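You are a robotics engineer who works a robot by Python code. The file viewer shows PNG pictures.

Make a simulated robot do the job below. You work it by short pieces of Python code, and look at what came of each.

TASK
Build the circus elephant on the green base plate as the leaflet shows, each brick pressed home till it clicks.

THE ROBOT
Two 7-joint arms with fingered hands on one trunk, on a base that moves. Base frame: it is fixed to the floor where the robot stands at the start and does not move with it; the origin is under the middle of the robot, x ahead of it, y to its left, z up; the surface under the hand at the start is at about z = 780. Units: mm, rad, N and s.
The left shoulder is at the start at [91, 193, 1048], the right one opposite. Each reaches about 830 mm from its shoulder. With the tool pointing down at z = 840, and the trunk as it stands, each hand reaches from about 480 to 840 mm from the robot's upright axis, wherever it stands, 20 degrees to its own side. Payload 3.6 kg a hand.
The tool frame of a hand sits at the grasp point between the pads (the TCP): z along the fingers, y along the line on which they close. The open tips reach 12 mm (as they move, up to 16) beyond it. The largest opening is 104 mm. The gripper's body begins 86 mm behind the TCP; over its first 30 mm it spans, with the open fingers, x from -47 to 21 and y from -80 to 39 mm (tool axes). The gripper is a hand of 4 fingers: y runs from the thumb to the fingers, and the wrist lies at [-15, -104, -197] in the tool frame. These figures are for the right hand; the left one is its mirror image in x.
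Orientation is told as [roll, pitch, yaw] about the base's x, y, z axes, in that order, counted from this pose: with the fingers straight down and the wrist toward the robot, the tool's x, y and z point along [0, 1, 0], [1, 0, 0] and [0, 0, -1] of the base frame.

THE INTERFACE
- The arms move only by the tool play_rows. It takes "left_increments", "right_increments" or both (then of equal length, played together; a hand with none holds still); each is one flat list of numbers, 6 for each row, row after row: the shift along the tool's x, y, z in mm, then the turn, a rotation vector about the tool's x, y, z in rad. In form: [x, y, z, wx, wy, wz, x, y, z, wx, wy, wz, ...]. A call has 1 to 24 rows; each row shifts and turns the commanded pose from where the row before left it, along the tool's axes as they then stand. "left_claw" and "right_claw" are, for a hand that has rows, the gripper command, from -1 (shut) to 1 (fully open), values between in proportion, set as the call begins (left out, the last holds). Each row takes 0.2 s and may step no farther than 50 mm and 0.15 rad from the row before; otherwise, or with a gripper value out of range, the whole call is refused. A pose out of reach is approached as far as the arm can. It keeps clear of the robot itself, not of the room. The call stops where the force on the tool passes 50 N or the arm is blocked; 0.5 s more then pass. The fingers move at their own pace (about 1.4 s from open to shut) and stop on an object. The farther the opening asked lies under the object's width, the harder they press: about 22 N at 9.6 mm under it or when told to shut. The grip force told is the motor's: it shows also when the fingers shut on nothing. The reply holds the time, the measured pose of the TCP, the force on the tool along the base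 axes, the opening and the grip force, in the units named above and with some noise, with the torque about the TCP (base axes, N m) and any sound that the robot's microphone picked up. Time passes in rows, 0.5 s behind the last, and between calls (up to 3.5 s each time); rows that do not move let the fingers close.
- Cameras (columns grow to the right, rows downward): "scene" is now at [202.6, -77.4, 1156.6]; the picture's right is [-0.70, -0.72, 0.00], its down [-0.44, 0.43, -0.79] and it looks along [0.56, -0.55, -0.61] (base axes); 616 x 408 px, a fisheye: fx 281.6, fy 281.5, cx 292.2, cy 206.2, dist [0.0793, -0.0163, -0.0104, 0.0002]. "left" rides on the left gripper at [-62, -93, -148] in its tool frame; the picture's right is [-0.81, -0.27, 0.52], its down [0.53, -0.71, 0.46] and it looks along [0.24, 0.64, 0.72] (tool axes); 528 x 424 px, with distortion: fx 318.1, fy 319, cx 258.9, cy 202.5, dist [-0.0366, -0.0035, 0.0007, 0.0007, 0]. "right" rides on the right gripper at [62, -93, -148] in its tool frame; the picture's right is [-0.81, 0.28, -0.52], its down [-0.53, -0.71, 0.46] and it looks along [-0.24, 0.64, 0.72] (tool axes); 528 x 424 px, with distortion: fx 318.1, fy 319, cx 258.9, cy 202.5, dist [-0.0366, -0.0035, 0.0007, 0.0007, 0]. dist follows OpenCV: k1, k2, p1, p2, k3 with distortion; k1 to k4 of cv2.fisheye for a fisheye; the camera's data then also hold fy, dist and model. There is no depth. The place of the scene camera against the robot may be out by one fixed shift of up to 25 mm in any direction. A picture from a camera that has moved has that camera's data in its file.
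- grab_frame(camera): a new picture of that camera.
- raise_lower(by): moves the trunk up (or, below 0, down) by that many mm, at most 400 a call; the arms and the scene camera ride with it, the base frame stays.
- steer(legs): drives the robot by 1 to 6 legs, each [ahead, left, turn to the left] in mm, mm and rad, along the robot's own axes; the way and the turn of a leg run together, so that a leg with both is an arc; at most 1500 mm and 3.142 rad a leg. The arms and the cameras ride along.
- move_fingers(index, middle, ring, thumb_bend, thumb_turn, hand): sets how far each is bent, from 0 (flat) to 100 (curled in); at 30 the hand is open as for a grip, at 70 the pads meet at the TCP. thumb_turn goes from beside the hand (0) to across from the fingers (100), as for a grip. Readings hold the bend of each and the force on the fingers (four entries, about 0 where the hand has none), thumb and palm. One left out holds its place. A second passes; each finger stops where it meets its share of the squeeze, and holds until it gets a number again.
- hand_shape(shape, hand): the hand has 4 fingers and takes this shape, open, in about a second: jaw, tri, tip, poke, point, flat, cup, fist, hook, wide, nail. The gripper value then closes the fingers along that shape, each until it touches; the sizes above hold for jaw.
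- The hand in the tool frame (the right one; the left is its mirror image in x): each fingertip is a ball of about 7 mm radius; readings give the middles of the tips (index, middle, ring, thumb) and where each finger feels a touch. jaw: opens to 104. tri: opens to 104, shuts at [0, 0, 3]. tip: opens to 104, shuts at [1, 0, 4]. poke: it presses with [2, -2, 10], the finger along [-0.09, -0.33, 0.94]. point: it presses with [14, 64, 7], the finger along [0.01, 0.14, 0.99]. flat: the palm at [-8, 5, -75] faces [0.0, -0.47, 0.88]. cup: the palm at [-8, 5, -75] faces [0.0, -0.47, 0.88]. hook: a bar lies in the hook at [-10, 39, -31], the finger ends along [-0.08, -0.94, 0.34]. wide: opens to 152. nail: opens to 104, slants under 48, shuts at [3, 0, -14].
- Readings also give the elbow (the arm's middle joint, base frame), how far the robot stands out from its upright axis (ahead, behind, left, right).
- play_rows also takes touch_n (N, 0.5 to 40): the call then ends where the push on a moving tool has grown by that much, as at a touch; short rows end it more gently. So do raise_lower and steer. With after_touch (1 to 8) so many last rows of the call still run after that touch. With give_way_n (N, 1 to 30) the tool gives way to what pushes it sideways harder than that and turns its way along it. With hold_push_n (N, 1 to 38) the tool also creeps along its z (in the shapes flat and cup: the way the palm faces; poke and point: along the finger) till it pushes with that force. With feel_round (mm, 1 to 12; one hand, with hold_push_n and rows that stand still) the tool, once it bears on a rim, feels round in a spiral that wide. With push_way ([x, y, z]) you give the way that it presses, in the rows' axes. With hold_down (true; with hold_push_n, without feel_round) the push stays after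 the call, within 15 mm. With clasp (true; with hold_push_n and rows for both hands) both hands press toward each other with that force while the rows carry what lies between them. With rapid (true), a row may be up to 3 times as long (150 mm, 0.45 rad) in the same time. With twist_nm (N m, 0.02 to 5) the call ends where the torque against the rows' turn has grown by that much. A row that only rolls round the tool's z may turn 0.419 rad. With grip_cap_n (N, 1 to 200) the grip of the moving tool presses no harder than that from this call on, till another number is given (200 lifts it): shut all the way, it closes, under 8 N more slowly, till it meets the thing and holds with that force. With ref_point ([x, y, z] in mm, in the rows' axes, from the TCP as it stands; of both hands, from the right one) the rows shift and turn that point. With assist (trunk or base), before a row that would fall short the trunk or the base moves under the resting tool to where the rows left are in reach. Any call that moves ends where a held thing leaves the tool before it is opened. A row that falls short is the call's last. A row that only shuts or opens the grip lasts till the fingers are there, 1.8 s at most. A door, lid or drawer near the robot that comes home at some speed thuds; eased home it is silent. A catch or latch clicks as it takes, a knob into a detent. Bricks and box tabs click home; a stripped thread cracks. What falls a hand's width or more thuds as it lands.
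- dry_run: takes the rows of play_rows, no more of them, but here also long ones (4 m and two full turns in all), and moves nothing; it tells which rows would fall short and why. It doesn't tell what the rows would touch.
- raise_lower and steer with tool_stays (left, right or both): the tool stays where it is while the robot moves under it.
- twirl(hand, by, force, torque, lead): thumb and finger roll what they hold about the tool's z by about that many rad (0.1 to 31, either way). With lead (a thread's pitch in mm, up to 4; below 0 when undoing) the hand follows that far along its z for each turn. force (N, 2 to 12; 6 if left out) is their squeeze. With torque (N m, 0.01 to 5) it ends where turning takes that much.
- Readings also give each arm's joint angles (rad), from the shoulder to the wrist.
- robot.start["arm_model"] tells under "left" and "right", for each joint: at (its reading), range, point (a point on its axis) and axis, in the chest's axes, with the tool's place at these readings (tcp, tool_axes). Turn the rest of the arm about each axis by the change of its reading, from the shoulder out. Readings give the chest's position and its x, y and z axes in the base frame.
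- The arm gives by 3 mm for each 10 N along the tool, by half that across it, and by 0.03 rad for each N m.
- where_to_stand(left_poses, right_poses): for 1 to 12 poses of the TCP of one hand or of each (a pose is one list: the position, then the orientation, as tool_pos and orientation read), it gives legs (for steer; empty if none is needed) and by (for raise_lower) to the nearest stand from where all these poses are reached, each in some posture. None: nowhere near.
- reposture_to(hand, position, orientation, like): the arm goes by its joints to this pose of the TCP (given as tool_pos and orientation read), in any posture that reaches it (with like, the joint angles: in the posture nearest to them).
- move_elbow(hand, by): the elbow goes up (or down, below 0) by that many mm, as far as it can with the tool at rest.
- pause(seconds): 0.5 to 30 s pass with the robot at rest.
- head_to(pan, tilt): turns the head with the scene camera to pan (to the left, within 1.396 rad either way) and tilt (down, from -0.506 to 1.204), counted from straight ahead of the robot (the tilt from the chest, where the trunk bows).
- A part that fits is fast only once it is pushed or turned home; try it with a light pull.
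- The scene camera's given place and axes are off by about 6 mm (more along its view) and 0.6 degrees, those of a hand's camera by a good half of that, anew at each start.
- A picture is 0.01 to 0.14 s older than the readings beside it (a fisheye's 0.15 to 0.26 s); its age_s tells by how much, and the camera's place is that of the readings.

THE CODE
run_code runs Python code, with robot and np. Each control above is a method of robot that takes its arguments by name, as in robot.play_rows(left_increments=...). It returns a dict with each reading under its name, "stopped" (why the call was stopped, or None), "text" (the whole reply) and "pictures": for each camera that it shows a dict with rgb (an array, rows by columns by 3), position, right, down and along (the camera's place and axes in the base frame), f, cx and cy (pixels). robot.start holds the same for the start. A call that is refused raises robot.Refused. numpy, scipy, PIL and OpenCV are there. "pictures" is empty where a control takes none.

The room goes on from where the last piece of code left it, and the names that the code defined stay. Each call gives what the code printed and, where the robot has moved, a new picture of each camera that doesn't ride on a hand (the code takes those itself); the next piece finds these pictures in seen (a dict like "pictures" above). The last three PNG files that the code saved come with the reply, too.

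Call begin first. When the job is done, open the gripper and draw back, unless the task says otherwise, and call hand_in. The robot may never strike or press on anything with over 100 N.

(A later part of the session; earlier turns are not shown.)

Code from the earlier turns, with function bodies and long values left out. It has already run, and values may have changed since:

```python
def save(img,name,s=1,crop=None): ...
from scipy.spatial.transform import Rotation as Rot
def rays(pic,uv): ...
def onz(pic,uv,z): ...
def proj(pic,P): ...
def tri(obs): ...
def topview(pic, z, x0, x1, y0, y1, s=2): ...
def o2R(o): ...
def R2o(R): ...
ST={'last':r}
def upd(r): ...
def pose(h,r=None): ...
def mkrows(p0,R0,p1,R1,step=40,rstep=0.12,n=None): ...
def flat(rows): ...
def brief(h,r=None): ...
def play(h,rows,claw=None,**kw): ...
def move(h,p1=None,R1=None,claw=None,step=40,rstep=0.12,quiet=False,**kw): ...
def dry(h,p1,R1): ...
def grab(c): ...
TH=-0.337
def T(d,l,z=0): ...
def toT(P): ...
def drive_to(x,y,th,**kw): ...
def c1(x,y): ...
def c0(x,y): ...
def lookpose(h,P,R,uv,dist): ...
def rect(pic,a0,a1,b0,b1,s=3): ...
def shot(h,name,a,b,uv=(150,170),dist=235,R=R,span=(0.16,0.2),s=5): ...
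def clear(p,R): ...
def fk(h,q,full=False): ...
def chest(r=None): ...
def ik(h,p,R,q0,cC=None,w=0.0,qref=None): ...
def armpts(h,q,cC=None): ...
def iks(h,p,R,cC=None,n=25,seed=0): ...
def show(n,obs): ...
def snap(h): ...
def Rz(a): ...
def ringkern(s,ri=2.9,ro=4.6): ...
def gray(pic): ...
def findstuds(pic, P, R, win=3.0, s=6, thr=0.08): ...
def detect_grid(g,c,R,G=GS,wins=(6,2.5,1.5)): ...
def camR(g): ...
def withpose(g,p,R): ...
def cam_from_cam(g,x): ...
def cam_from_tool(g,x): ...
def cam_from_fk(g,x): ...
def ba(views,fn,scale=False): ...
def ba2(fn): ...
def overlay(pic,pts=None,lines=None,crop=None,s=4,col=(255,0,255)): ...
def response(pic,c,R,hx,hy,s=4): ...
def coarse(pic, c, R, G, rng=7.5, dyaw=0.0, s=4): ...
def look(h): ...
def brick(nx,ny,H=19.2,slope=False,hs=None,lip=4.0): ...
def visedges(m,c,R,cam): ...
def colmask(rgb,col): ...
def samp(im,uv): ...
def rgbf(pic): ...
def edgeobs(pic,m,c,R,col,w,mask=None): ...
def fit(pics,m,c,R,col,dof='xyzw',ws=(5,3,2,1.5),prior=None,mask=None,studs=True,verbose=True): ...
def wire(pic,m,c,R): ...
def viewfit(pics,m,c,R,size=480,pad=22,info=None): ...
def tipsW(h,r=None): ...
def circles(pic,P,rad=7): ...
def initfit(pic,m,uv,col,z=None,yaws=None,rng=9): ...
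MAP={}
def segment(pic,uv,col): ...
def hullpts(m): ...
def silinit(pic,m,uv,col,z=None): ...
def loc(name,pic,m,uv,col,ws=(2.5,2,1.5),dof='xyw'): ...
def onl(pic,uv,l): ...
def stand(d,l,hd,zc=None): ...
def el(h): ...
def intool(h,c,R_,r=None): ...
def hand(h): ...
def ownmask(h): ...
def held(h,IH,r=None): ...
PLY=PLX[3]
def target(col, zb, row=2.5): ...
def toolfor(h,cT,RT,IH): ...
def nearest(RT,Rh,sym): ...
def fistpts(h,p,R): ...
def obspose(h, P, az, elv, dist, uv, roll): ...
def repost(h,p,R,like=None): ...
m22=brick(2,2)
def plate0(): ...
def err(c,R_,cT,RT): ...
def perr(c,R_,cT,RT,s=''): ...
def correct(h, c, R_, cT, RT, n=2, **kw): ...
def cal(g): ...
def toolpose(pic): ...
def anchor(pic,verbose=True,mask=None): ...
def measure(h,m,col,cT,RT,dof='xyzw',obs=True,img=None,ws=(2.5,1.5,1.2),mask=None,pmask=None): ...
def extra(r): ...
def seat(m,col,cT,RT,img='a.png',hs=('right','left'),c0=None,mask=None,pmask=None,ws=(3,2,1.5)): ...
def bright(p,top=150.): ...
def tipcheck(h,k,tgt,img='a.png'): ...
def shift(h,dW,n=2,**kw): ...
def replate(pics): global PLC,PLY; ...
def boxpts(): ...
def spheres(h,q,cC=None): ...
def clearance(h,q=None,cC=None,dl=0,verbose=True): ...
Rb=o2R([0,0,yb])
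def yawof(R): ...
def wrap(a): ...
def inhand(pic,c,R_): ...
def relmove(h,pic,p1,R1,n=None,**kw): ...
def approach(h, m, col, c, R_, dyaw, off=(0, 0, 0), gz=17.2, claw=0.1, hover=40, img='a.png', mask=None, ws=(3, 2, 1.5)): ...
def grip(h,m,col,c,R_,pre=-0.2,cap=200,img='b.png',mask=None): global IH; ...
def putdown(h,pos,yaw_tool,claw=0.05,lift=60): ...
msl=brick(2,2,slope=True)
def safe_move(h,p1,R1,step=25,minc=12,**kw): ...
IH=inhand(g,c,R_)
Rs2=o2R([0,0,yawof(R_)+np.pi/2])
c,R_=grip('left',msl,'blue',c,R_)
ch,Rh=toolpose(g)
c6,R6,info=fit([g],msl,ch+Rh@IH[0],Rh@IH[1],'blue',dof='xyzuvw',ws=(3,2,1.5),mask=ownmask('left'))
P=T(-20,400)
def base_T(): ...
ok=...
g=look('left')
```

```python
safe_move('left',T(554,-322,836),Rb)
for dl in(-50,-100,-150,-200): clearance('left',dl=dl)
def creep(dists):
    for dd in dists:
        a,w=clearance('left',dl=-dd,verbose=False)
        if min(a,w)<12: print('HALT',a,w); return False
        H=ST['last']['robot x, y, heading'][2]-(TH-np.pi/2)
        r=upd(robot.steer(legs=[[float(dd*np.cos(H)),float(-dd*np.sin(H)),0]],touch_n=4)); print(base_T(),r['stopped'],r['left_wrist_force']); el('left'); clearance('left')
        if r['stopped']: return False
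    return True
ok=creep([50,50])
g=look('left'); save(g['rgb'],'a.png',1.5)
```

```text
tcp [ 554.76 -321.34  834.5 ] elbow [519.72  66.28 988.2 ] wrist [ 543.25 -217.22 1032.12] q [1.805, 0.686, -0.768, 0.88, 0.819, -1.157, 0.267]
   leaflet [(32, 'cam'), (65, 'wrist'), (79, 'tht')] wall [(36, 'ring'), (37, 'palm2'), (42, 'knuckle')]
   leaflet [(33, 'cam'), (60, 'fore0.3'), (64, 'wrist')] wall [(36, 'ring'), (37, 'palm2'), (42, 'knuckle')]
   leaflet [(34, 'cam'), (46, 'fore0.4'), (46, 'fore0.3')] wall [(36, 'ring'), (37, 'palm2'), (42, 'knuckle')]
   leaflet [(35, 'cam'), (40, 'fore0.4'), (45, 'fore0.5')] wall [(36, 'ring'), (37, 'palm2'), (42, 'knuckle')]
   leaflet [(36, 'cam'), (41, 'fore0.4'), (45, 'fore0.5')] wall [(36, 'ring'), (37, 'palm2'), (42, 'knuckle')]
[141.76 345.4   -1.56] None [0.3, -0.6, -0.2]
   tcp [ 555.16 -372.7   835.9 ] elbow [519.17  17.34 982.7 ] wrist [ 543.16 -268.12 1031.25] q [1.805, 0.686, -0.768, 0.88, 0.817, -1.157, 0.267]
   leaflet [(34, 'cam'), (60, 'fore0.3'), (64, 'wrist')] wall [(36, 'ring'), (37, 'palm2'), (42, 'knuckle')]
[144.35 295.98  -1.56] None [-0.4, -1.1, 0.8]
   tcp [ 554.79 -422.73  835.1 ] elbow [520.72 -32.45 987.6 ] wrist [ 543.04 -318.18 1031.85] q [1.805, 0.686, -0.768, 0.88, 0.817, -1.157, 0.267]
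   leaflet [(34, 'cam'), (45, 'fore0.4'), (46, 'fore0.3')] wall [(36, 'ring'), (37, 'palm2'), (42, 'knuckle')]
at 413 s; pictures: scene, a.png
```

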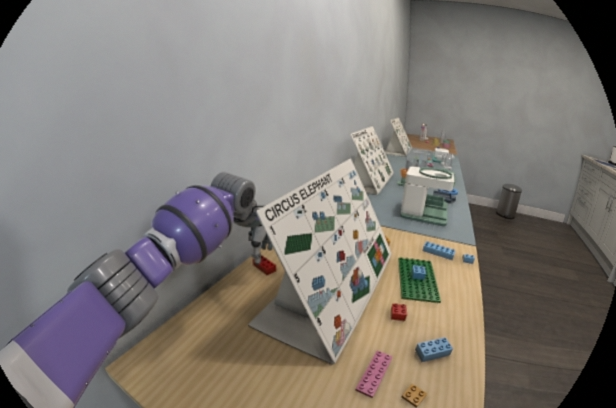

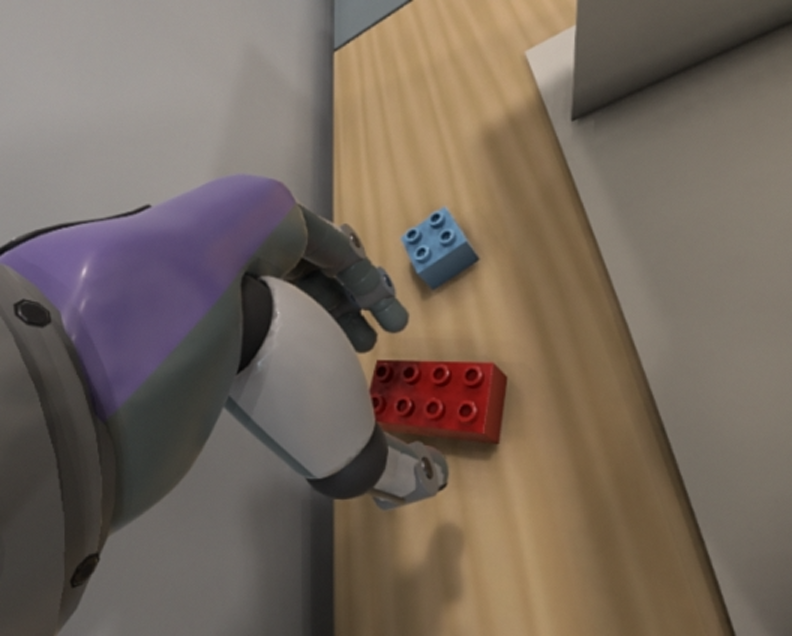

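```python
ok=creep([50,50])
g=look('left'); c,R_,info=fit([g],m22,MAP['b22'][0],Rz(MAP['b22'][1]),'blue',dof='xyw',ws=(6,4,2.5,1.5),mask=ownmask('left')); print(toT(c))
save(overlay(g,None,wire(g,m22,c,R_),s=1.5),'a.png')
```

```text
[144.66 244.91  -1.57] None [0.3, -0.7, 0.7]
   tcp [ 556.08 -472.4   835.  ] elbow [521.48 -84.52 986.  ] wrist [ 543.95 -367.65 1031.9 ] q [1.805, 0.686, -0.768, 0.88, 0.817, -1.157, 0.267]
   leaflet [(36, 'cam'), (41, 'fore0.4'), (46, 'fore0.5')] wall [(35, 'ring'), (36, 'palm2'), (41, 'knuckle')]
[144.51 244.11  -1.56] stopped in leg 1: the robot was blocked (the scanner: something stands in the base's way); the commanded pose is now the measured one [-0.5, 0.3, -0.7]
   tcp [ 555.32 -478.7   835.6 ] elbow [518.13 -88.88 989.  ] wrist [ 543.05 -372.41 1032.82] q [1.805, 0.686, -0.768, 0.88, 0.817, -1.157, 0.267]
   leaflet [(35, 'cam'), (40, 'fore0.4'), (44, 'fore0.5')] wall [(36, 'ring'), (37, 'palm2'), (42, 'knuckle')]
fit [ 806.53 -687.23  778.  ] rpy [0.0, 0.0, -1.649] [96] [4] med 0.12 sd [0.07 0.08 0.12]
[ 543.04 -523.09  778.  ]
at 417 s; pictures: scene, a.png
```

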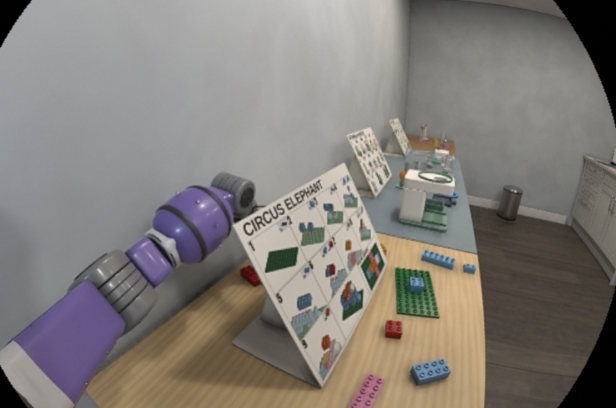

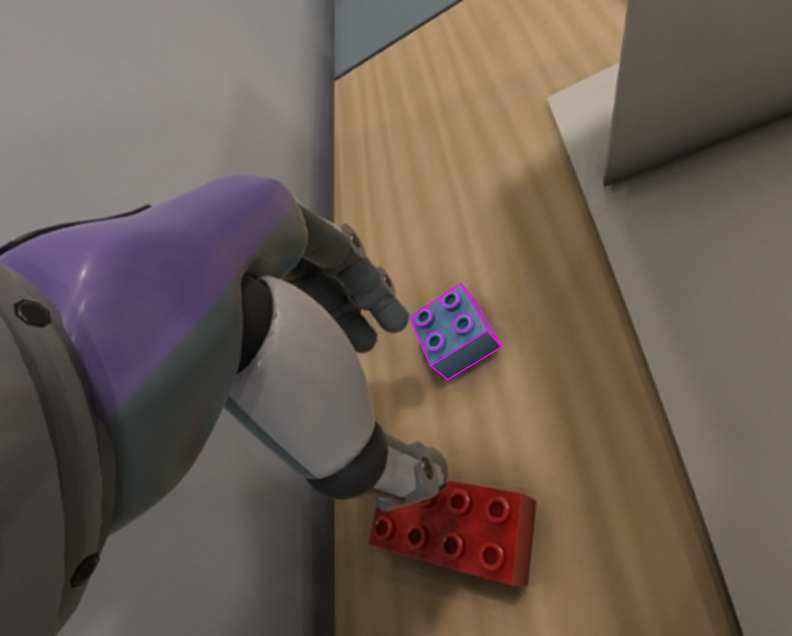

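```python
Rb=o2R([0,0,yawof(R_)]); q0=np.array(ST['last']['left_joint angles']); b=base_T()
for dd in(0,25,45):
    cC=stand(b[0]+dd,b[1],TH+b[2])
    for P in(pose('left')[0],c+[0,0,52],c+[0,0,17]):
        q,e=ik('left',P,Rb,q0,cC,w=0.3); print(dd,toT(P),'e %.1f'%e,q[3].round(2),toT(armpts('left',q,cC)[0][3]),end=''); clearance('left',q,cC)
dry('left',c+[0,0,17],Rb)
```

```text
0 [ 555.32 -478.7   835.6 ] e 0.0 0.87 [518.76 -88.9  988.25]   leaflet [(35, 'cam'), (39, 'fore0.4'), (43, 'fore0.5')] wall [(35, 'ring'), (36, 'palm2'), (40, 'knuckle')]
0 [ 543.04 -523.09  830.  ] e 2.9 0.19 [ 436.97 -140.6  1042.72]   leaflet [(-14, 'fore0.7'), (-9, 'fore0.5'), (-4, 'fore0.4')] wall [(48, 'ring'), (49, 'palm2'), (53, 'knuckle')]
0 [ 543.04 -523.09  795.  ] e 5.1 0.19 [ 436.4  -139.11 1024.3 ]   leaflet [(-4, 'fore0.7'), (1, 'fore0.5'), (6, 'fore0.4')] wall [(48, 'ring'), (50, 'palm2'), (54, 'knuckle')]
25 [ 555.32 -478.7   835.6 ] e 0.0 0.95 [541.6  -88.79 982.69]   leaflet [(35, 'cam'), (49, 'fore0.4'), (53, 'fore0.3')] wall [(26, 'elbow'), (33, 'fore0.4'), (35, 'ring')]
25 [ 543.04 -523.09  830.  ] e 0.0 0.41 [ 473.17 -134.63 1022.42]   leaflet [(12, 'fore0.5'), (13, 'fore0.4'), (14, 'fore0.7')] wall [(47, 'ring'), (48, 'palm2'), (52, 'knuckle')]
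25 [ 543.04 -523.09  795.  ] e 0.0 0.28 [ 458.74 -138.97 1016.76]   leaflet [(11, 'fore0.7'), (14, 'fore0.5'), (17, 'fore0.4')] wall [(47, 'ring'), (48, 'palm2'), (52, 'knuckle')]
45 [ 555.32 -478.7   835.6 ] e 0.0 1.0 [558.45 -89.88 978.99]   leaflet [(35, 'cam'), (56, 'fore0.4'), (58, 'fore0.3')] wall [(10, 'elbow'), (27, 'fore0.4'), (29, 'fore0.8')]
45 [ 543.04 -523.09  830.  ] e 0.0 0.54 [ 497.74 -131.13 1011.21]   leaflet [(24, 'fore0.4'), (25, 'fore0.5'), (28, 'cam')] wall [(47, 'ring'), (48, 'palm2'), (52, 'knuckle')]
45 [ 543.04 -523.09  795.  ] e 0.0 0.47 [ 490.35 -131.72  999.25]   leaflet [(23, 'cam'), (31, 'fore0.4'), (32, 'fore0.5')] wall [(47, 'ring'), (48, 'palm2'), (52, 'knuckle')]
left hand would fall short: row 6 (row 6: the arm is stretched; short by 8.0 mm and 0.0 rad; the last pose is in reach with the trunk moved by -50.0 mm; with assist the robot looks for a place from which the rows are in reach)
left fingertips at the last pose, as now bent (base frame): [[795.0, -719.0, 791.0], [813.0, -720.0, 791.0], [832.0, -681.0, 850.0], [809.0, -652.0, 792.0]]
at 417 s; pictures: scene
```

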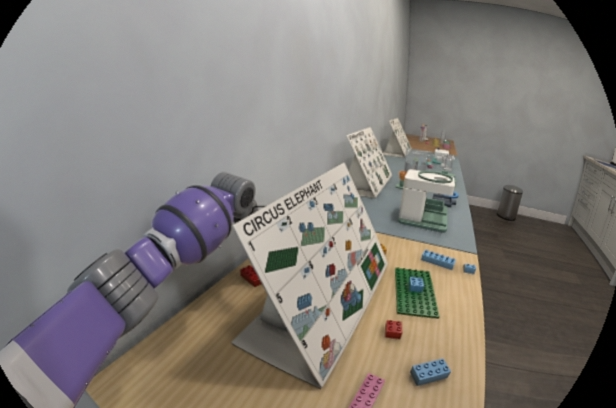

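```python
ok=True
for dd,P in[(25,T(553,-503,834)),(32,c+[0,0,52])]:
    r=upd(robot.steer(legs=[[0,dd,0]],tool_stays='left')); print(base_T(),r['stopped']); el('left'); a,w=clearance('left')
    ok=(not r['stopped']) and min(a,w)>10 and safe_move('left',P,Rb,step=13,touch_n=4)
    if not ok: break
g=look('left'); c,R_,info=fit([g],m22,c,R_,'blue',dof='xyw',ws=(5,2.5,1.5),mask=ownmask('left')); print(toT(c))
save(overlay(g,None,wire(g,m22,c,R_),s=1.5),'a.png')
dry('left',c+[0,0,17],Rb)
```

```text
[171.08 241.77  -1.57] None
   tcp [ 556.61 -478.15  833.8 ] elbow [542.81 -89.45 979.4 ] wrist [ 545.12 -371.25 1033.86] q [1.784, 0.677, -0.775, 0.96, 0.784, -1.19, 0.347]
   leaflet [(36, 'cam'), (51, 'fore0.4'), (55, 'fore0.3')] wall [(23, 'elbow'), (31, 'fore0.4'), (34, 'ring')]
   tcp [ 551.13 -502.11  836.5 ] elbow [ 517.16 -112.42  994.2 ] wrist [ 541.39 -397.02 1033.09] q [1.871, 0.567, -0.784, 0.731, 0.766, -1.131, 0.271]
   leaflet [(34, 'cam'), (37, 'fore0.4'), (40, 'fore0.5')] wall [(37, 'ring'), (38, 'palm2'), (42, 'knuckle')]
[201.38 239.67  -1.57] None
   tcp [ 553.33 -503.56  835.2 ] elbow [ 541.62 -111.16  988.5 ] wrist [ 541.09 -398.43 1032.55] q [1.845, 0.552, -0.796, 0.829, 0.724, -1.173, 0.368]
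   leaflet [(34, 'cam'), (48, 'fore0.4'), (52, 'fore0.3')] wall [(25, 'elbow'), (34, 'fore0.4'), (37, 'ring')]
   tcp [ 542.3  -522.58  829.4 ] elbow [ 512.92 -130.86 1002.8 ] wrist [ 529.21 -417.68 1026.85] q [1.911, 0.445, -0.803, 0.614, 0.714, -1.094, 0.302]
   leaflet [(26, 'cam'), (29, 'fore0.4'), (32, 'fore0.5')] wall [(49, 'ring'), (50, 'palm2'), (54, 'fore0.4')]
fit [ 806.94 -687.38  778.  ] rpy [0.0, 0.0, -1.66] [87] [3] med 0.17 sd [0.07 0.08 0.1 ]
[ 543.48 -523.1   778.  ]
every row is in reach
left fingertips at the last pose, as now bent (base frame): [[795.0, -719.0, 792.0], [813.0, -721.0, 792.0], [832.0, -682.0, 851.0], [809.0, -653.0, 793.0]]
at 423 s; pictures: scene, a.png
```

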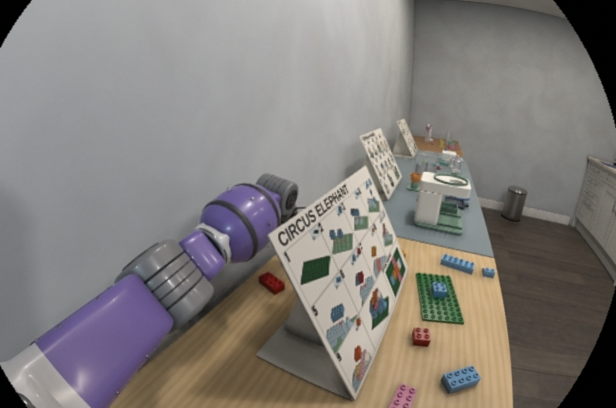

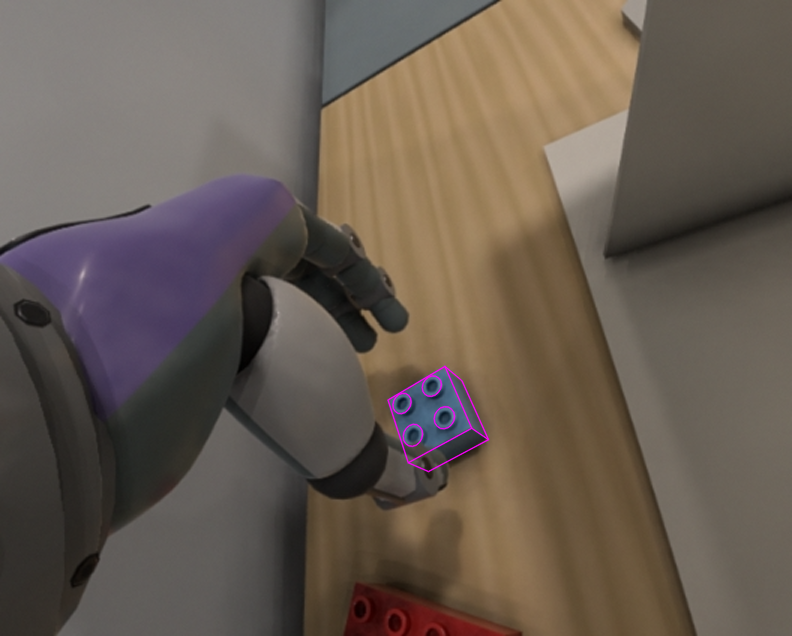

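```python
c,R_=approach('left',m22,'blue',c,R_,0,gz=19.3,claw=0.0,hover=40); el('left'); clearance('left')
c,R_=grip('left',m22,'blue',c,R_)
shift('left',[0,0,20],n=4); hand('left')
safe_move('left',T(548,-520,840),Rb,step=13)
```

```text
fit [ 807.04 -687.32  778.  ] rpy [0.0, 0.0, -1.659] [87] [3] med 0.13 sd [0.07 0.08 0.1 ]
fit [ 806.48 -686.8   778.  ] rpy [0.0, 0.0, -1.662] [71] [4] med 0.12 sd [0.08 0.07 0.09]
fit [ 807.01 -687.66  778.  ] rpy [0.0, 0.0, -1.663] [76] [4] med 0.16 sd [0.08 0.08 0.1 ]
  in tool [ 1.01  0.54 20.02] yaw err -0.002 None [-0.3, -0.4, -0.4]
   tcp [ 542.   -521.41  797.6 ] elbow [ 508.97 -127.16  987.1 ] wrist [ 530.91 -416.91  995.86] q [1.868, 0.431, -0.794, 0.576, 0.709, -1.025, 0.284]
   leaflet [(24, 'cam'), (38, 'fore0.4'), (40, 'fore0.5')] wall [(48, 'ring'), (49, 'palm2'), (54, 'knuckle')]
   w 28.8 g 5.3 tips [[-9.0, 20.3, 4.3], [9.5, 21.7, 4.1], [25.5, -7.6, -60.0], [0.4, -22.8, 3.5]] ff [2.1, 2.2, 0.1, 0.0, 4.2, 0.0] F [0.1, 0.3, 1.2] None
   w 25.7 g 21.7 tips [[-8.1, 20.0, 3.5], [7.8, 20.4, 4.0], [25.4, -3.6, -65.0], [-1.1, -21.4, 1.6]] ff [10.1, 10.4, 0.0, 0.1, 20.5, 0.1] F [0.4, -0.7, 0.1] None
fit [ 806.8  -687.77  778.  ] rpy [0.0, 0.0, -1.655] [68] [3] med 0.17 sd [0.1  0.11 0.12]
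  IH [ 0.89  0.68 20.02] [ 3.14 -0.    1.56] [[-8.1, 14.3, 3.8], [7.8, 14.9, 3.5], None, [-0.5, -16.6, 2.4]]
   w 25.6 g 21.9 tips [[-8.1, 20.0, 3.5], [7.8, 20.4, 4.0], [25.4, -3.6, -65.0], [-1.1, -21.4, 1.6]] ff [10.1, 10.4, 0.0, 0.1, 20.5, 0.0] F [-0.5, -0.1, 0.0] None
   tcp [ 548.07 -521.2   839.2 ] elbow [ 516.73 -129.95 1007.4 ] wrist [ 536.58 -415.43 1037.  ] q [1.918, 0.459, -0.78, 0.628, 0.707, -1.119, 0.288]
   leaflet [(28, 'cam'), (33, 'fore0.4'), (36, 'fore0.5')] wall [(41, 'ring'), (43, 'palm2'), (47, 'knuckle')]
at 435 s; pictures: scene, a.png, b.png
```

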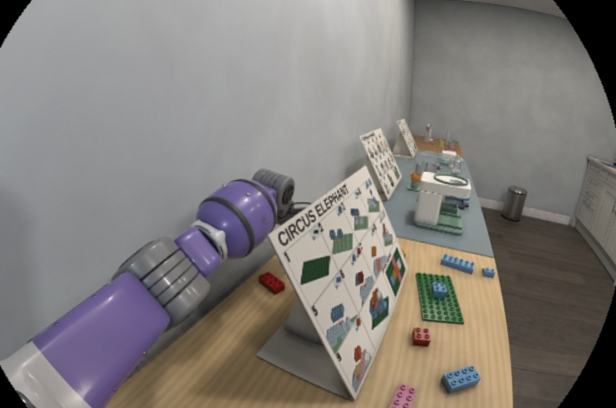

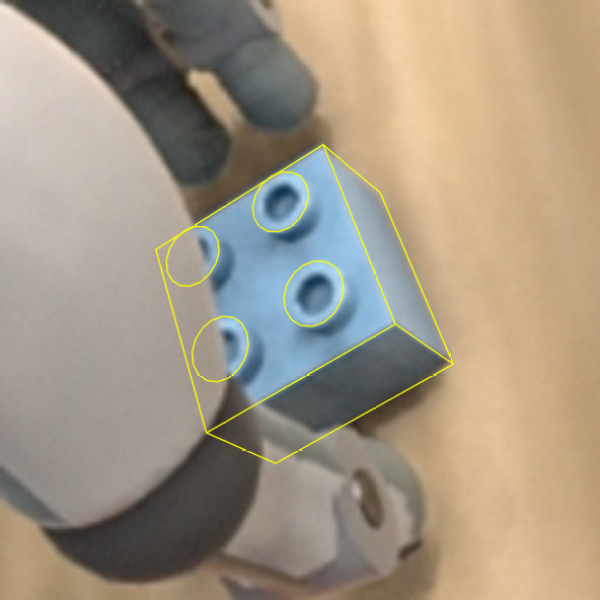

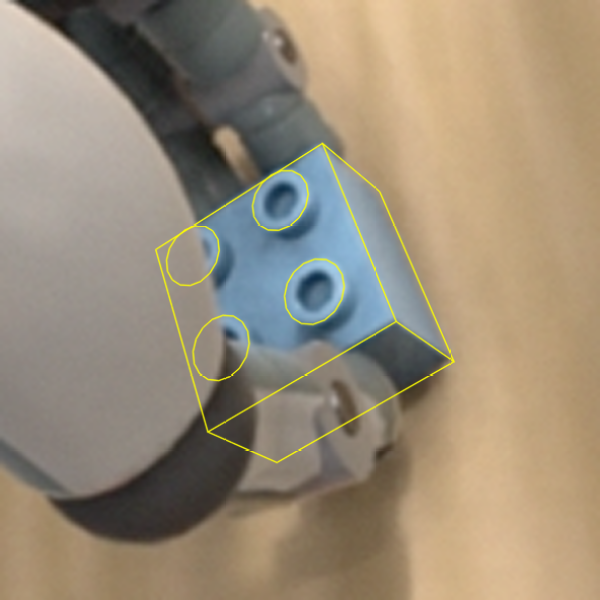

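```python
ok=creep([-50,-50,-55])
for dl,dd in[(-345,-56),(-300,-58),(-268,-52),(-228,-55),(-140,0)]:
    if not ok: break
    ok=safe_move('left',T(550,dl,842),Rb,step=25)
    if ok and dd:
        r=upd(robot.steer(legs=[[0,dd,0]],tool_stays='left')); print(base_T(),r['stopped']); el('left'); a,w=clearance('left')
        ok=(not r['stopped']) and min(a,w)>10
hand('left'); print(ok)
```

```text
[202.88 290.42  -1.57] None [-0.5, -0.6, 0.5]
   tcp [ 549.71 -471.77  838.3 ] elbow [ 516.7   -77.83 1005.9 ] wrist [ 537.98 -365.53 1036.7 ] q [1.918, 0.459, -0.78, 0.628, 0.707, -1.119, 0.288]
   leaflet [(29, 'cam'), (33, 'fore0.4'), (38, 'fore0.5')] wall [(40, 'ring'), (41, 'palm2'), (45, 'knuckle')]
[204.14 342.78  -1.56] None [0.2, -0.2, -0.6]
   tcp [ 548.88 -419.19  840.3 ] elbow [ 518.08  -27.65 1006.8 ] wrist [ 536.18 -315.58 1037.59] q [1.918, 0.457, -0.78, 0.628, 0.707, -1.119, 0.288]
   leaflet [(25, 'cam'), (38, 'fore0.3'), (38, 'fore0.4')] wall [(42, 'ring'), (43, 'palm2'), (48, 'knuckle')]
[201.14 398.52  -1.57] None [-0.3, 0.5, 0.1]
   tcp [ 546.91 -364.25  838.7 ] elbow [ 515.97   25.86 1003.8 ] wrist [ 537.22 -258.54 1037.46] q [1.918, 0.459, -0.78, 0.628, 0.707, -1.119, 0.288]
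   leaflet [(25, 'cam'), (57, 'wrist'), (58, 'fore0.3')] wall [(41, 'ring'), (42, 'palm2'), (46, 'knuckle')]
   tcp [ 552.14 -344.4   842.8 ] elbow [543.1   44.91 987.6 ] wrist [ 538.74 -238.45 1040.76] q [1.84, 0.555, -0.766, 0.857, 0.705, -1.203, 0.368]
   leaflet [(25, 'cam'), (58, 'wrist'), (78, 'fore0.3')] wall [(25, 'elbow'), (36, 'fore0.4'), (39, 'ring')]
[147.5  396.79  -1.57] None
   tcp [ 553.41 -347.14  842.7 ] elbow [ 492.09   42.93 1004.9 ] wrist [ 540.05 -241.21 1040.65] q [1.897, 0.562, -0.726, 0.649, 0.757, -1.122, 0.176]
   leaflet [(26, 'cam'), (59, 'wrist'), (64, 'fore0.3')] wall [(38, 'ring'), (39, 'palm2'), (43, 'knuckle')]
   tcp [ 548.94 -298.37  842.6 ] elbow [541.37  87.95 972.3 ] wrist [ 536.85 -193.96 1039.87] q [1.707, 0.752, -0.684, 1.1, 0.773, -1.257, 0.358]
   leaflet [(27, 'cam'), (65, 'wrist'), (79, 'flange')] wall [(28, 'elbow'), (38, 'fore0.4'), (41, 'ring')]
[ 87.48 397.8   -1.56] None
   tcp [ 550.23 -300.25  844.  ] elbow [483.19  84.95 983.3 ] wrist [ 537.46 -194.89 1039.89] q [1.759, 0.761, -0.648, 0.894, 0.829, -1.185, 0.161]
   leaflet [(27, 'cam'), (65, 'wrist'), (79, 'tht')] wall [(41, 'ring'), (42, 'palm2'), (47, 'knuckle')]
   tcp [ 548.54 -266.4   842.1 ] elbow [512.32 115.82 969.3 ] wrist [ 536.05 -161.41 1038.64] q [1.628, 0.881, -0.609, 1.143, 0.859, -1.236, 0.265]
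   leaflet [(48, 'cam'), (78, 'tht'), (81, 'wrist')] wall [(42, 'ring'), (43, 'palm2'), (48, 'knuckle')]
[ 36.18 396.36  -1.56] None
   tcp [ 549.46 -266.61  841.5 ] elbow [454.78 110.7  981.3 ] wrist [ 534.8  -163.11 1038.45] q [1.693, 0.871, -0.585, 0.925, 0.899, -1.182, 0.077]
   leaflet [(45, 'cam'), (77, 'tht'), (79, 'wrist')] wall [(42, 'ring'), (44, 'palm2'), (48, 'knuckle')]
   tcp [ 547.74 -228.43  841.2 ] elbow [485.39 154.28 973.6 ] wrist [ 534.75 -124.   1038.77] q [1.529, 1.012, -0.531, 1.183, 0.956, -1.213, 0.187]
   leaflet [(78, 'cam'), (90, 'idx'), (91, 'tht')] wall [(42, 'ring'), (44, 'palm2'), (48, 'knuckle')]
[-19.34 403.61  -1.56] None
   tcp [ 547.37 -228.57  841.  ] elbow [426.71 138.48 984.7 ] wrist [ 534.87 -123.3  1038.67] q [1.628, 0.979, -0.513, 0.915, 0.993, -1.171, -0.049]
   leaflet [(79, 'cam'), (89, 'idx'), (91, 'tht')] wall [(43, 'ring'), (44, 'palm2'), (48, 'knuckle')]
   tcp [ 550.73 -140.18  841.8 ] elbow [ 475.96  245.6  1002.6 ] wrist [ 536.9   -35.1  1038.64] q [1.148, 1.335, -0.36, 1.374, 1.232, -1.079, 0.164]
   leaflet [(110, 'idx'), (124, 'mid'), (139, 'knuckle')] wall [(40, 'ring'), (42, 'palm2'), (46, 'knuckle')]
   w 23.8 g 21.8 tips [[-7.7, 20.0, 4.0], [7.9, 19.6, 3.5], [25.4, -3.6, -65.0], [0.1, -22.3, 3.5]] ff [9.7, 10.6, 0.0, 0.0, 20.4, 0.1] F [-0.6, -0.4, 0.3] None
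True
at 456 s; pictures: scene
```

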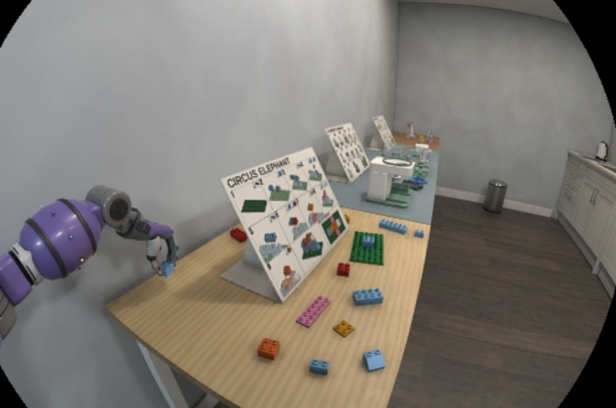

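```python
move('left',T(300,-110,880),Rb,quiet=True)
def checkheld(h,m,col,img='a.png',mask=None):
    g=look(h); p_,Rt=toolpose(g); ch,Rh=p_+Rt@IH[0],Rt@IH[1]
    c6,R6,info=fit([g],m,ch,Rh,col,dof='xyzuvw',ws=(4,2.5,1.5),mask=mask or ownmask(h),verbose=False)
    print('  shift in tool',Rt.T@(c6-ch),'rot mrad',(1000*Rt.T@Rot.from_matrix(R6@Rh.T).as_rotvec()).round(0),info['ne'],info['ns'],ST['last'].get(h+'_touch'))
    if img: save(viewfit([bright(g)],m,ch,Rh,size=600,pad=35),img)
checkheld('left',m22,'blue'); hand('left')
```

```text
shift in tool [0.92 0.61 1.96] rot mrad [ 2. 13. -7.] [76] [2] [[-9.3, 15.6, 4.0], [8.5, 14.8, 3.2], None, [-1.1, -17.1, 3.6]]
   w 23.3 g 21.6 tips [[-8.8, 19.2, 3.9], [8.7, 19.3, 2.9], [25.4, -3.6, -65.0], [-0.9, -20.9, 2.6]] ff [9.5, 10.3, 0.0, 0.0, 20.0, 0.0] F [-0.5, -0.9, -0.3] None
at 459 s; pictures: scene, a.png
```

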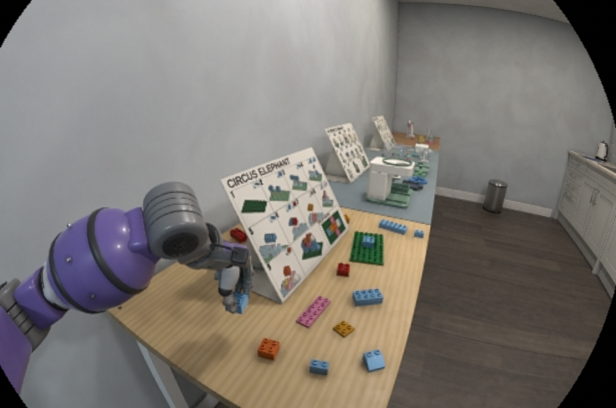

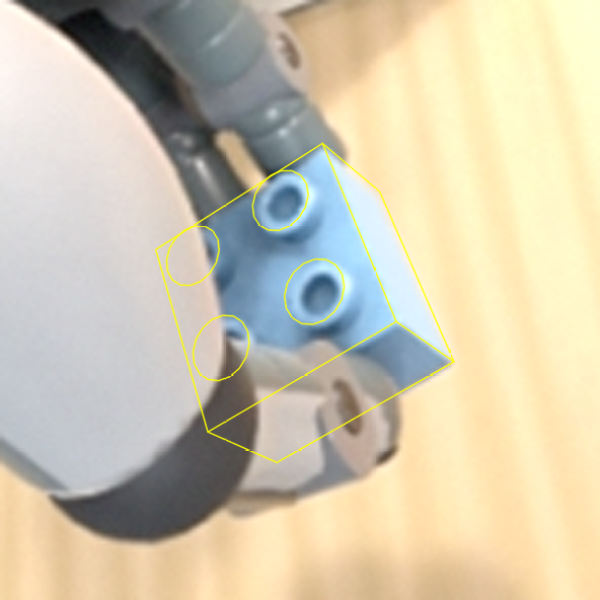

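```python
move('left',T(300,-110,930),o2R([0,0,TH-1.45]),quiet=True); el('left')
P=T(-450,380); drive_to(P[0],P[1],TH-np.pi/2)
P=T(-470,200); drive_to(P[0],P[1],TH)
print(toT(ST['last']['left_tool_pos']),toT(ST['last']['right_tool_pos']))
P=T(-470,-600); drive_to(P[0],P[1],TH+0.05)
r=upd(robot.head_to(pan=0,tilt=0.45)); el('left');el('right')
Rw=o2R([0,0,PLY+np.pi/2]); dry('left',target(1.5,70),Rw);dry('left',target(1.5,20),Rw)
```

```text
tcp [ 300.34 -109.02  929.1 ] elbow [457.98 199.56 986.9 ] wrist [ 302.86   -3.81 1126.1 ] q [1.4, 1.171, -0.407, 2.122, 1.054, -1.621, 0.754]
[174.3, 485.7, -1.918] None
[90.1, 322.4, -0.327] None
[ 36.25 511.67 930.  ] [ -99.74 -102.12  927.2 ]
[-183.2, -415.3, -0.298] None
   tcp [  15.08 -258.66  930.2 ] elbow [-294.71 -110.89  985.9 ] wrist [ -89.86 -259.65 1125.41] q [1.4, 1.173, -0.407, 2.122, 1.054, -1.623, 0.756]
   tcp [-100.76 -875.25  926.7 ] elbow [ -369.21 -1084.69   979.8 ] wrist [-190.28 -911.41 1128.1 ] q [0.408, 1.253, 0.686, 2.513, 1.407, -1.609, 0.59]
every row is in reach
left fingertips at the last pose, as now bent (base frame): [[473.0, -567.0, 850.0], [474.0, -551.0, 850.0], [454.0, -532.0, 919.0], [433.0, -555.0, 851.0]]
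every row is in reach
left fingertips at the last pose, as now bent (base frame): [[473.0, -567.0, 800.0], [474.0, -551.0, 800.0], [454.0, -532.0, 869.0], [433.0, -555.0, 801.0]]
at 478 s; pictures: scene
```

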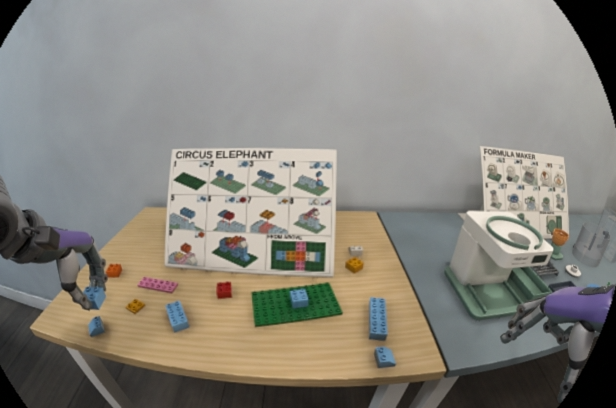

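```python
P=T(-420,-600); drive_to(P[0],P[1],TH+0.05)
move('left',target(1.5,80),Rw); el('left')
cT=target(1.5,0); ch,Rh=held('left',IH); RT=nearest(Rz(PLY),Rh,4)
move('left',*toolfor('left',cT+[0,0,16],RT,IH),step=20)
c,R_=measure('left',m22,'blue',cT,RT,obs=False,dof='xyw',img='a.png'); replate(ST['pics'])
save(ST['pics'][0]['rgb'],'b.png',1.5)
```

```text
[-126.7, -443.9, -0.286] None
left t 481.6 pos [454.9, -555.7, 864.7] o [0.002, 0.0, -0.12] F [0.3, 0.1, 0.5] M [0.0, 0.01, 0.04] w 22.4 g 22.4 stopped None []
   tcp [ 167.7  -515.23  864.7 ] elbow [ -72.77 -304.91  933.2 ] wrist [  63.05 -524.7  1059.89] q [1.672, 0.354, -0.922, 1.787, 0.497, -1.84, 1.077]
left t 482.7 pos [452.3, -558.8, 819.2] o [0.001, -0.002, -0.122] F [-0.2, -0.4, -0.4] M [0.01, -0.03, 0.02] w 22.4 g 22.0 stopped None []
  plate in left [ 0.61  0.62 -0.35] [0.9 0.8 1.3] [267] [47] med 0.08
  ERR prior [ 1.47 -2.7  15.1 ] rot mrad [ 0. -1.  4.]
  ERR 6dof  [ 0.76 -2.02 12.98] rot mrad [13.  9. -1.]
  ERR fit   [51] [2] 0.10 [ 1.6  -3.73 15.1 ] rot mrad [ 0. -1.  9.]
plate now [ 448.9  -611.7   788.72] [ 180.55 -570.06  788.72] -1.6893 moved [ 8.7  -1.18  0.  ]
at 483 s; pictures: scene, a.png, b.png
```

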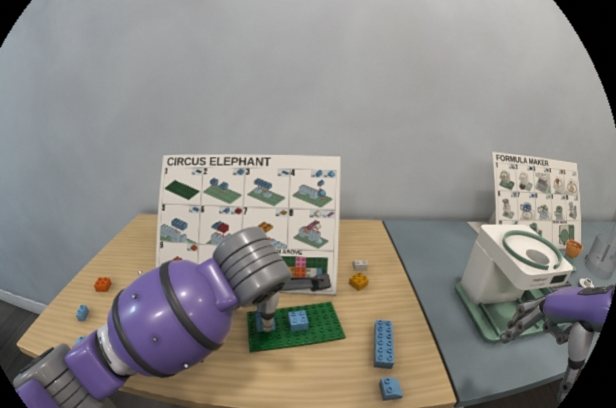

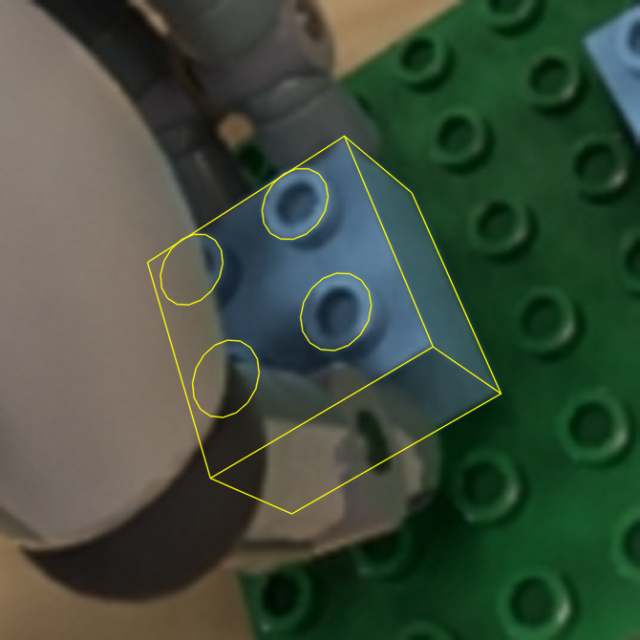

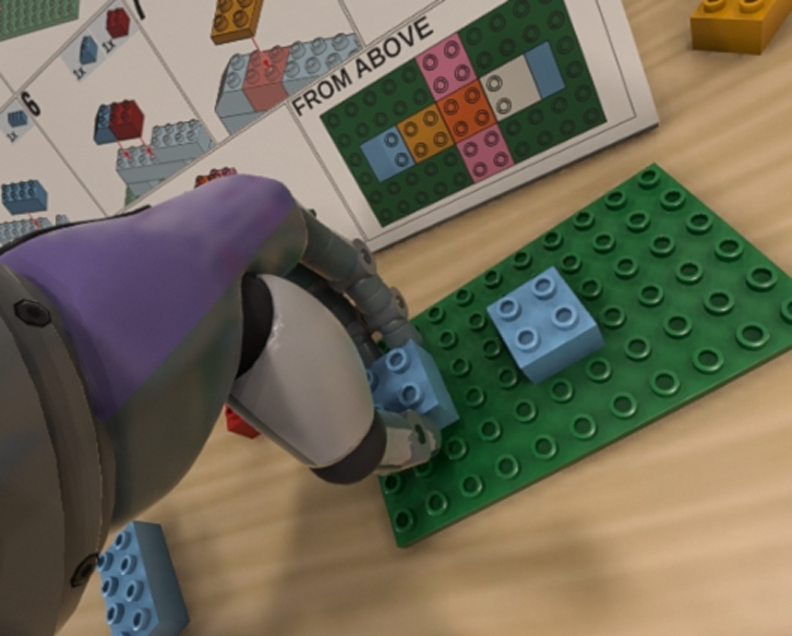

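```python
cT=target(1.5,0); RT=nearest(Rz(PLY),RT,4)
r=upd(robot.hand_shape(shape='fist',hand='right'))
pp,Rr=obspose('right',target(1.5,12),PLY+np.pi-0.45,0.55,290,(118,215),-0.25); print(toT(pp),R2o(Rr)-[0,0,TH])
q,e=ik('right',pp,Rr,np.array([1.349,0.377,-0.871,1.6,1.197,-0.637,-0.489])*[0,1,-1,1,1,1,1]+[0.3,0,0,0,0,0,0],w=0.05); A=armpts('right',q)[0]; print(e,q,toT(A[3]),toT(A[5]),fistpts('right',pp,Rr)[:,2].min())
dry('right',pp+[0,0,60],Rr)
```

```text
[ 221.12 -623.07  878.93] [-0.13 -0.56  1.37]
0.001464460937259933 [ 1.4   0.32 -0.27  1.39  1.43 -1.29 -0.97] [ -84.85 -867.78  871.68] [ 172.13 -809.88  991.72] 858.5545033467981
every row is in reach
right fingertips at the last pose, as now bent (base frame): [[441.0, -697.0, 980.0], [453.0, -707.0, 982.0], [463.0, -718.0, 984.0], [453.0, -655.0, 963.0]]
at 485 s; pictures: scene
```

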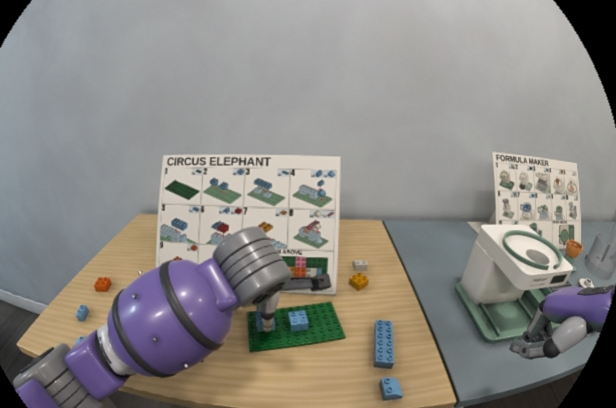

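```python
def fmclear(h='right'):
    out=[]
    for n_,c_,r_ in spheres(h,ST['last'][h+'_joint angles']):
        lo=np.array([85,-1150,778]);hi=np.array([330,-915,985]); out.append((round(float(np.linalg.norm(c_-np.clip(c_,lo,hi))-r_)),n_))
    print('   formula maker',sorted(out)[:2]); return min(out)[0]
move('right',T(0,-720,960),o2R([0,-0.3,TH+0.7]),quiet=True); el('right'); fmclear()
move('right',T(140,-650,930),Rr,quiet=True); el('right')
if fmclear()>30:
    move('right',pp,Rr,quiet=True); el('right'); fmclear(); clearance('right')
c,R_=measure('left',m22,'blue',cT,RT,img='a.png')
save(ST['pics'][1]['rgb'],'b.png',1.5)
```

```text
tcp [ -34.39 -876.26  928.3 ] elbow [ -299.98 -1090.85   979.9 ] wrist [-125.62 -912.96 1128.63] q [0.414, 1.262, 0.674, 2.513, 1.405, -1.59, 0.585]
   formula maker [(63, 'knuckle'), (76, 'ring')]
   tcp [ 139.11 -648.06  929.  ] elbow [ -122.52 -1028.78  1076.3 ] wrist [  89.82 -832.86 1041.83] q [-0.857, 2.128, 1.375, 1.817, 2.581, -0.471, -1.192]
   formula maker [(33, 'fore0.3'), (42, 'fore0.4')]
   tcp [ 221.56 -623.3   881.4 ] elbow [ -70.17 -967.1  1032.9 ] wrist [ 173.08 -808.96  994.1 ] q [-1.054, 2.393, 1.503, 1.377, 2.656, -0.602, -1.393]
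   formula maker [(-13, 'fore0.4'), (-7, 'fore0.5')]
   leaflet [(89, 'tht'), (93, 'ring'), (95, 'mid')] wall [(381, 'ring'), (388, 'palm2'), (390, 'knuckle')]
  plate in left [ 0.09 -0.1  -0.11] [-0.2  0.8 -0.8] [291] [48] med 0.10
  plate in right [0.86 0.97 0.2 ] [ 4.7 -0.6 -0.4] [380] [51] med 0.19
  ERR prior [ 1.91 -2.26 15.38] rot mrad [ 0.  1. -4.]
  ERR 6dof  [ 1.41 -3.1  15.12] rot mrad [-5.  3. -0.]
  ERR fit   [48, 65] [2, 4] 0.13 [ 1.43 -2.99 15.08] rot mrad [ 0.  1. -0.]
at 490 s; pictures: scene, a.png, b.png
```

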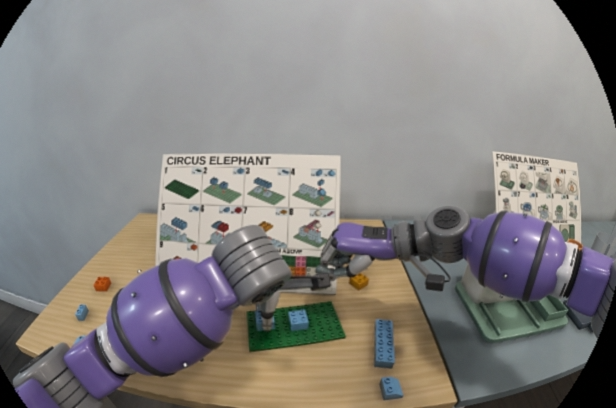

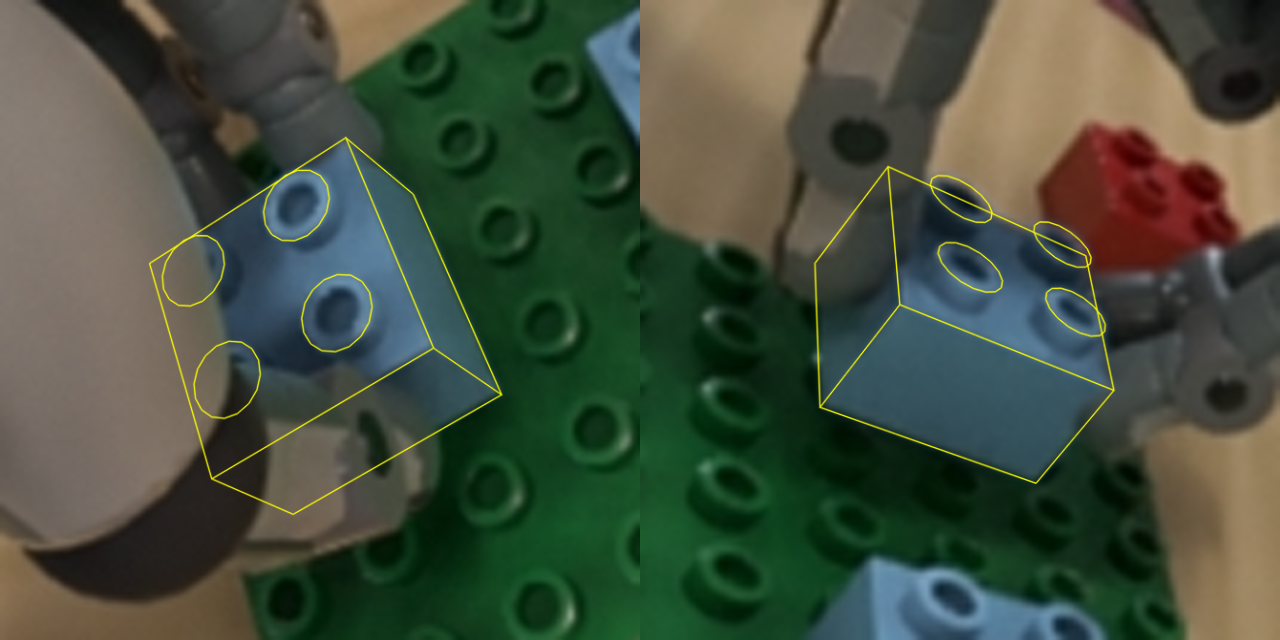

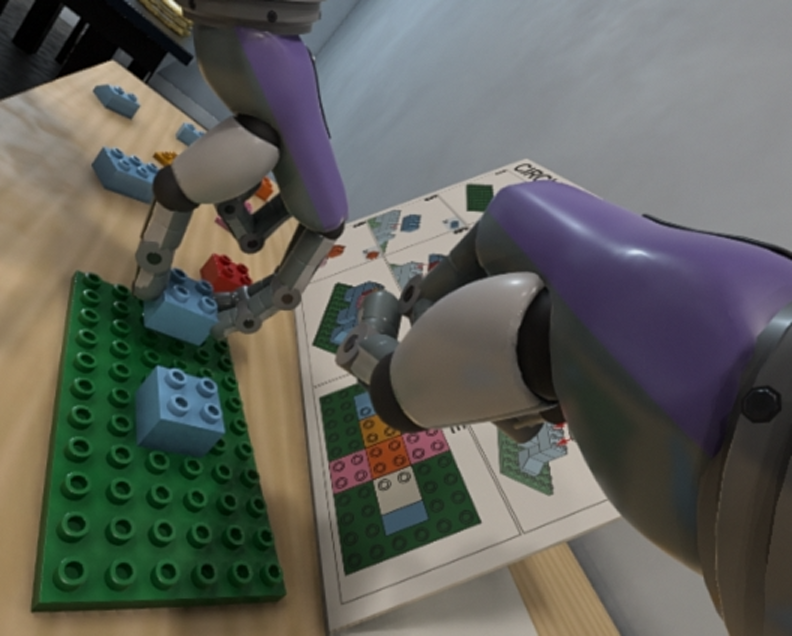

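```python
IH=inhand(ST['pics'][0],c,R_); print(IH[0], ST['last']['right_wrist_force'])
move('right',T(140,-630,930),Rr,quiet=True); fmclear()
move('right',T(70,-720,980),o2R([0,-0.3,TH+0.7]),quiet=True); el('right'); fmclear()
def servo(h,m,col,cT,RT,zs=(7,6.5),obs=False,dof='xyw',tol=0.35,usefit=True,img='a.png',**kw):
    for i,z in enumerate(list(zs)+[zs[-1]]*3):
        c,R_=measure(h,m,col,cT,RT,obs=obs,dof=dof,img=img,**kw)
        if not usefit: c,R_=ST['m']['prior']
        e,w=err(c,R_,cT,RT)
        if i>=len(zs) and np.abs(e[:2]).max()<tol and abs(w[2])<0.008: break
        if i==len(zs)+2: break
        r=correct(h,c,R_,cT+[0,0,z],RT,touch_n=4)
        if r['stopped']: print(r['stopped']); break
    return c,R_
c,R_=servo('left',m22,'blue',cT,RT,zs=(7,))
```

```text
[ 1.36 -0.05 20.32] [-0.5, -0.3, 0.3]
   formula maker [(37, 'fore0.3'), (42, 'fore0.4')]
   tcp [  69.15 -720.25  978.5 ] elbow [-235.2 -973.  1299.5] wrist [ -40.8  -834.   1135.81] q [0.405, 2.485, 0.124, 2.316, 2.475, 0.042, -0.225]
   formula maker [(139, 'palm1'), (144, 'flange')]
  plate in left [-0.17 -0.72 -0.41] [ 0.4  1.1 -1.1] [286] [48] med 0.10
  ERR prior [ 1.37 -2.95 15.04] rot mrad [ 0.  0. -0.]
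  ERR 6dof  [-0.18 -1.14 12.76] rot mrad [-1. 18.  8.]
  ERR fit   [35] [2] 0.14 [ 0.92 -2.7  15.04] rot mrad [ 0.  0. 16.]
  plate in left [-0.03 -0.56 -0.21] [-0.   0.2 -1.2] [304] [48] med 0.10
  ERR prior [0.36 0.12 6.84] rot mrad [ 0. -0. -9.]
  ERR 6dof  [-1.24  1.98  4.45] rot mrad [-2. 19.  1.]
  ERR fit   [41] [2] 0.15 [-0.12  0.33  6.84] rot mrad [ 0. -0. 17.]
  plate in left [-0.01  0.09 -0.45] [ 1.   1.2 -0.7] [305] [47] med 0.10
  ERR prior [0.44 0.21 6.87] rot mrad [  0.  -0. -31.]
  ERR 6dof  [-1.12  1.6   5.35] rot mrad [ -6.   3. -76.]
  ERR fit   [45] [2] 0.10 [-0.61  0.66  6.87] rot mrad [  0.  -0. -67.]
  plate in left [-0.47  0.76 -0.12] [ 1.  -0.3 -0.5] [290] [48] med 0.11
  ERR prior [ 0.31 -0.72  6.75] rot mrad [ 1. -0. 34.]
  ERR 6dof  [-1.26  1.8   3.75] rot mrad [11. -3. -6.]
  ERR fit   [44] [2] 0.11 [-0.31 -0.37  6.75] rot mrad [ 1. -0.  2.]
at 497 s; pictures: scene, a.png
```

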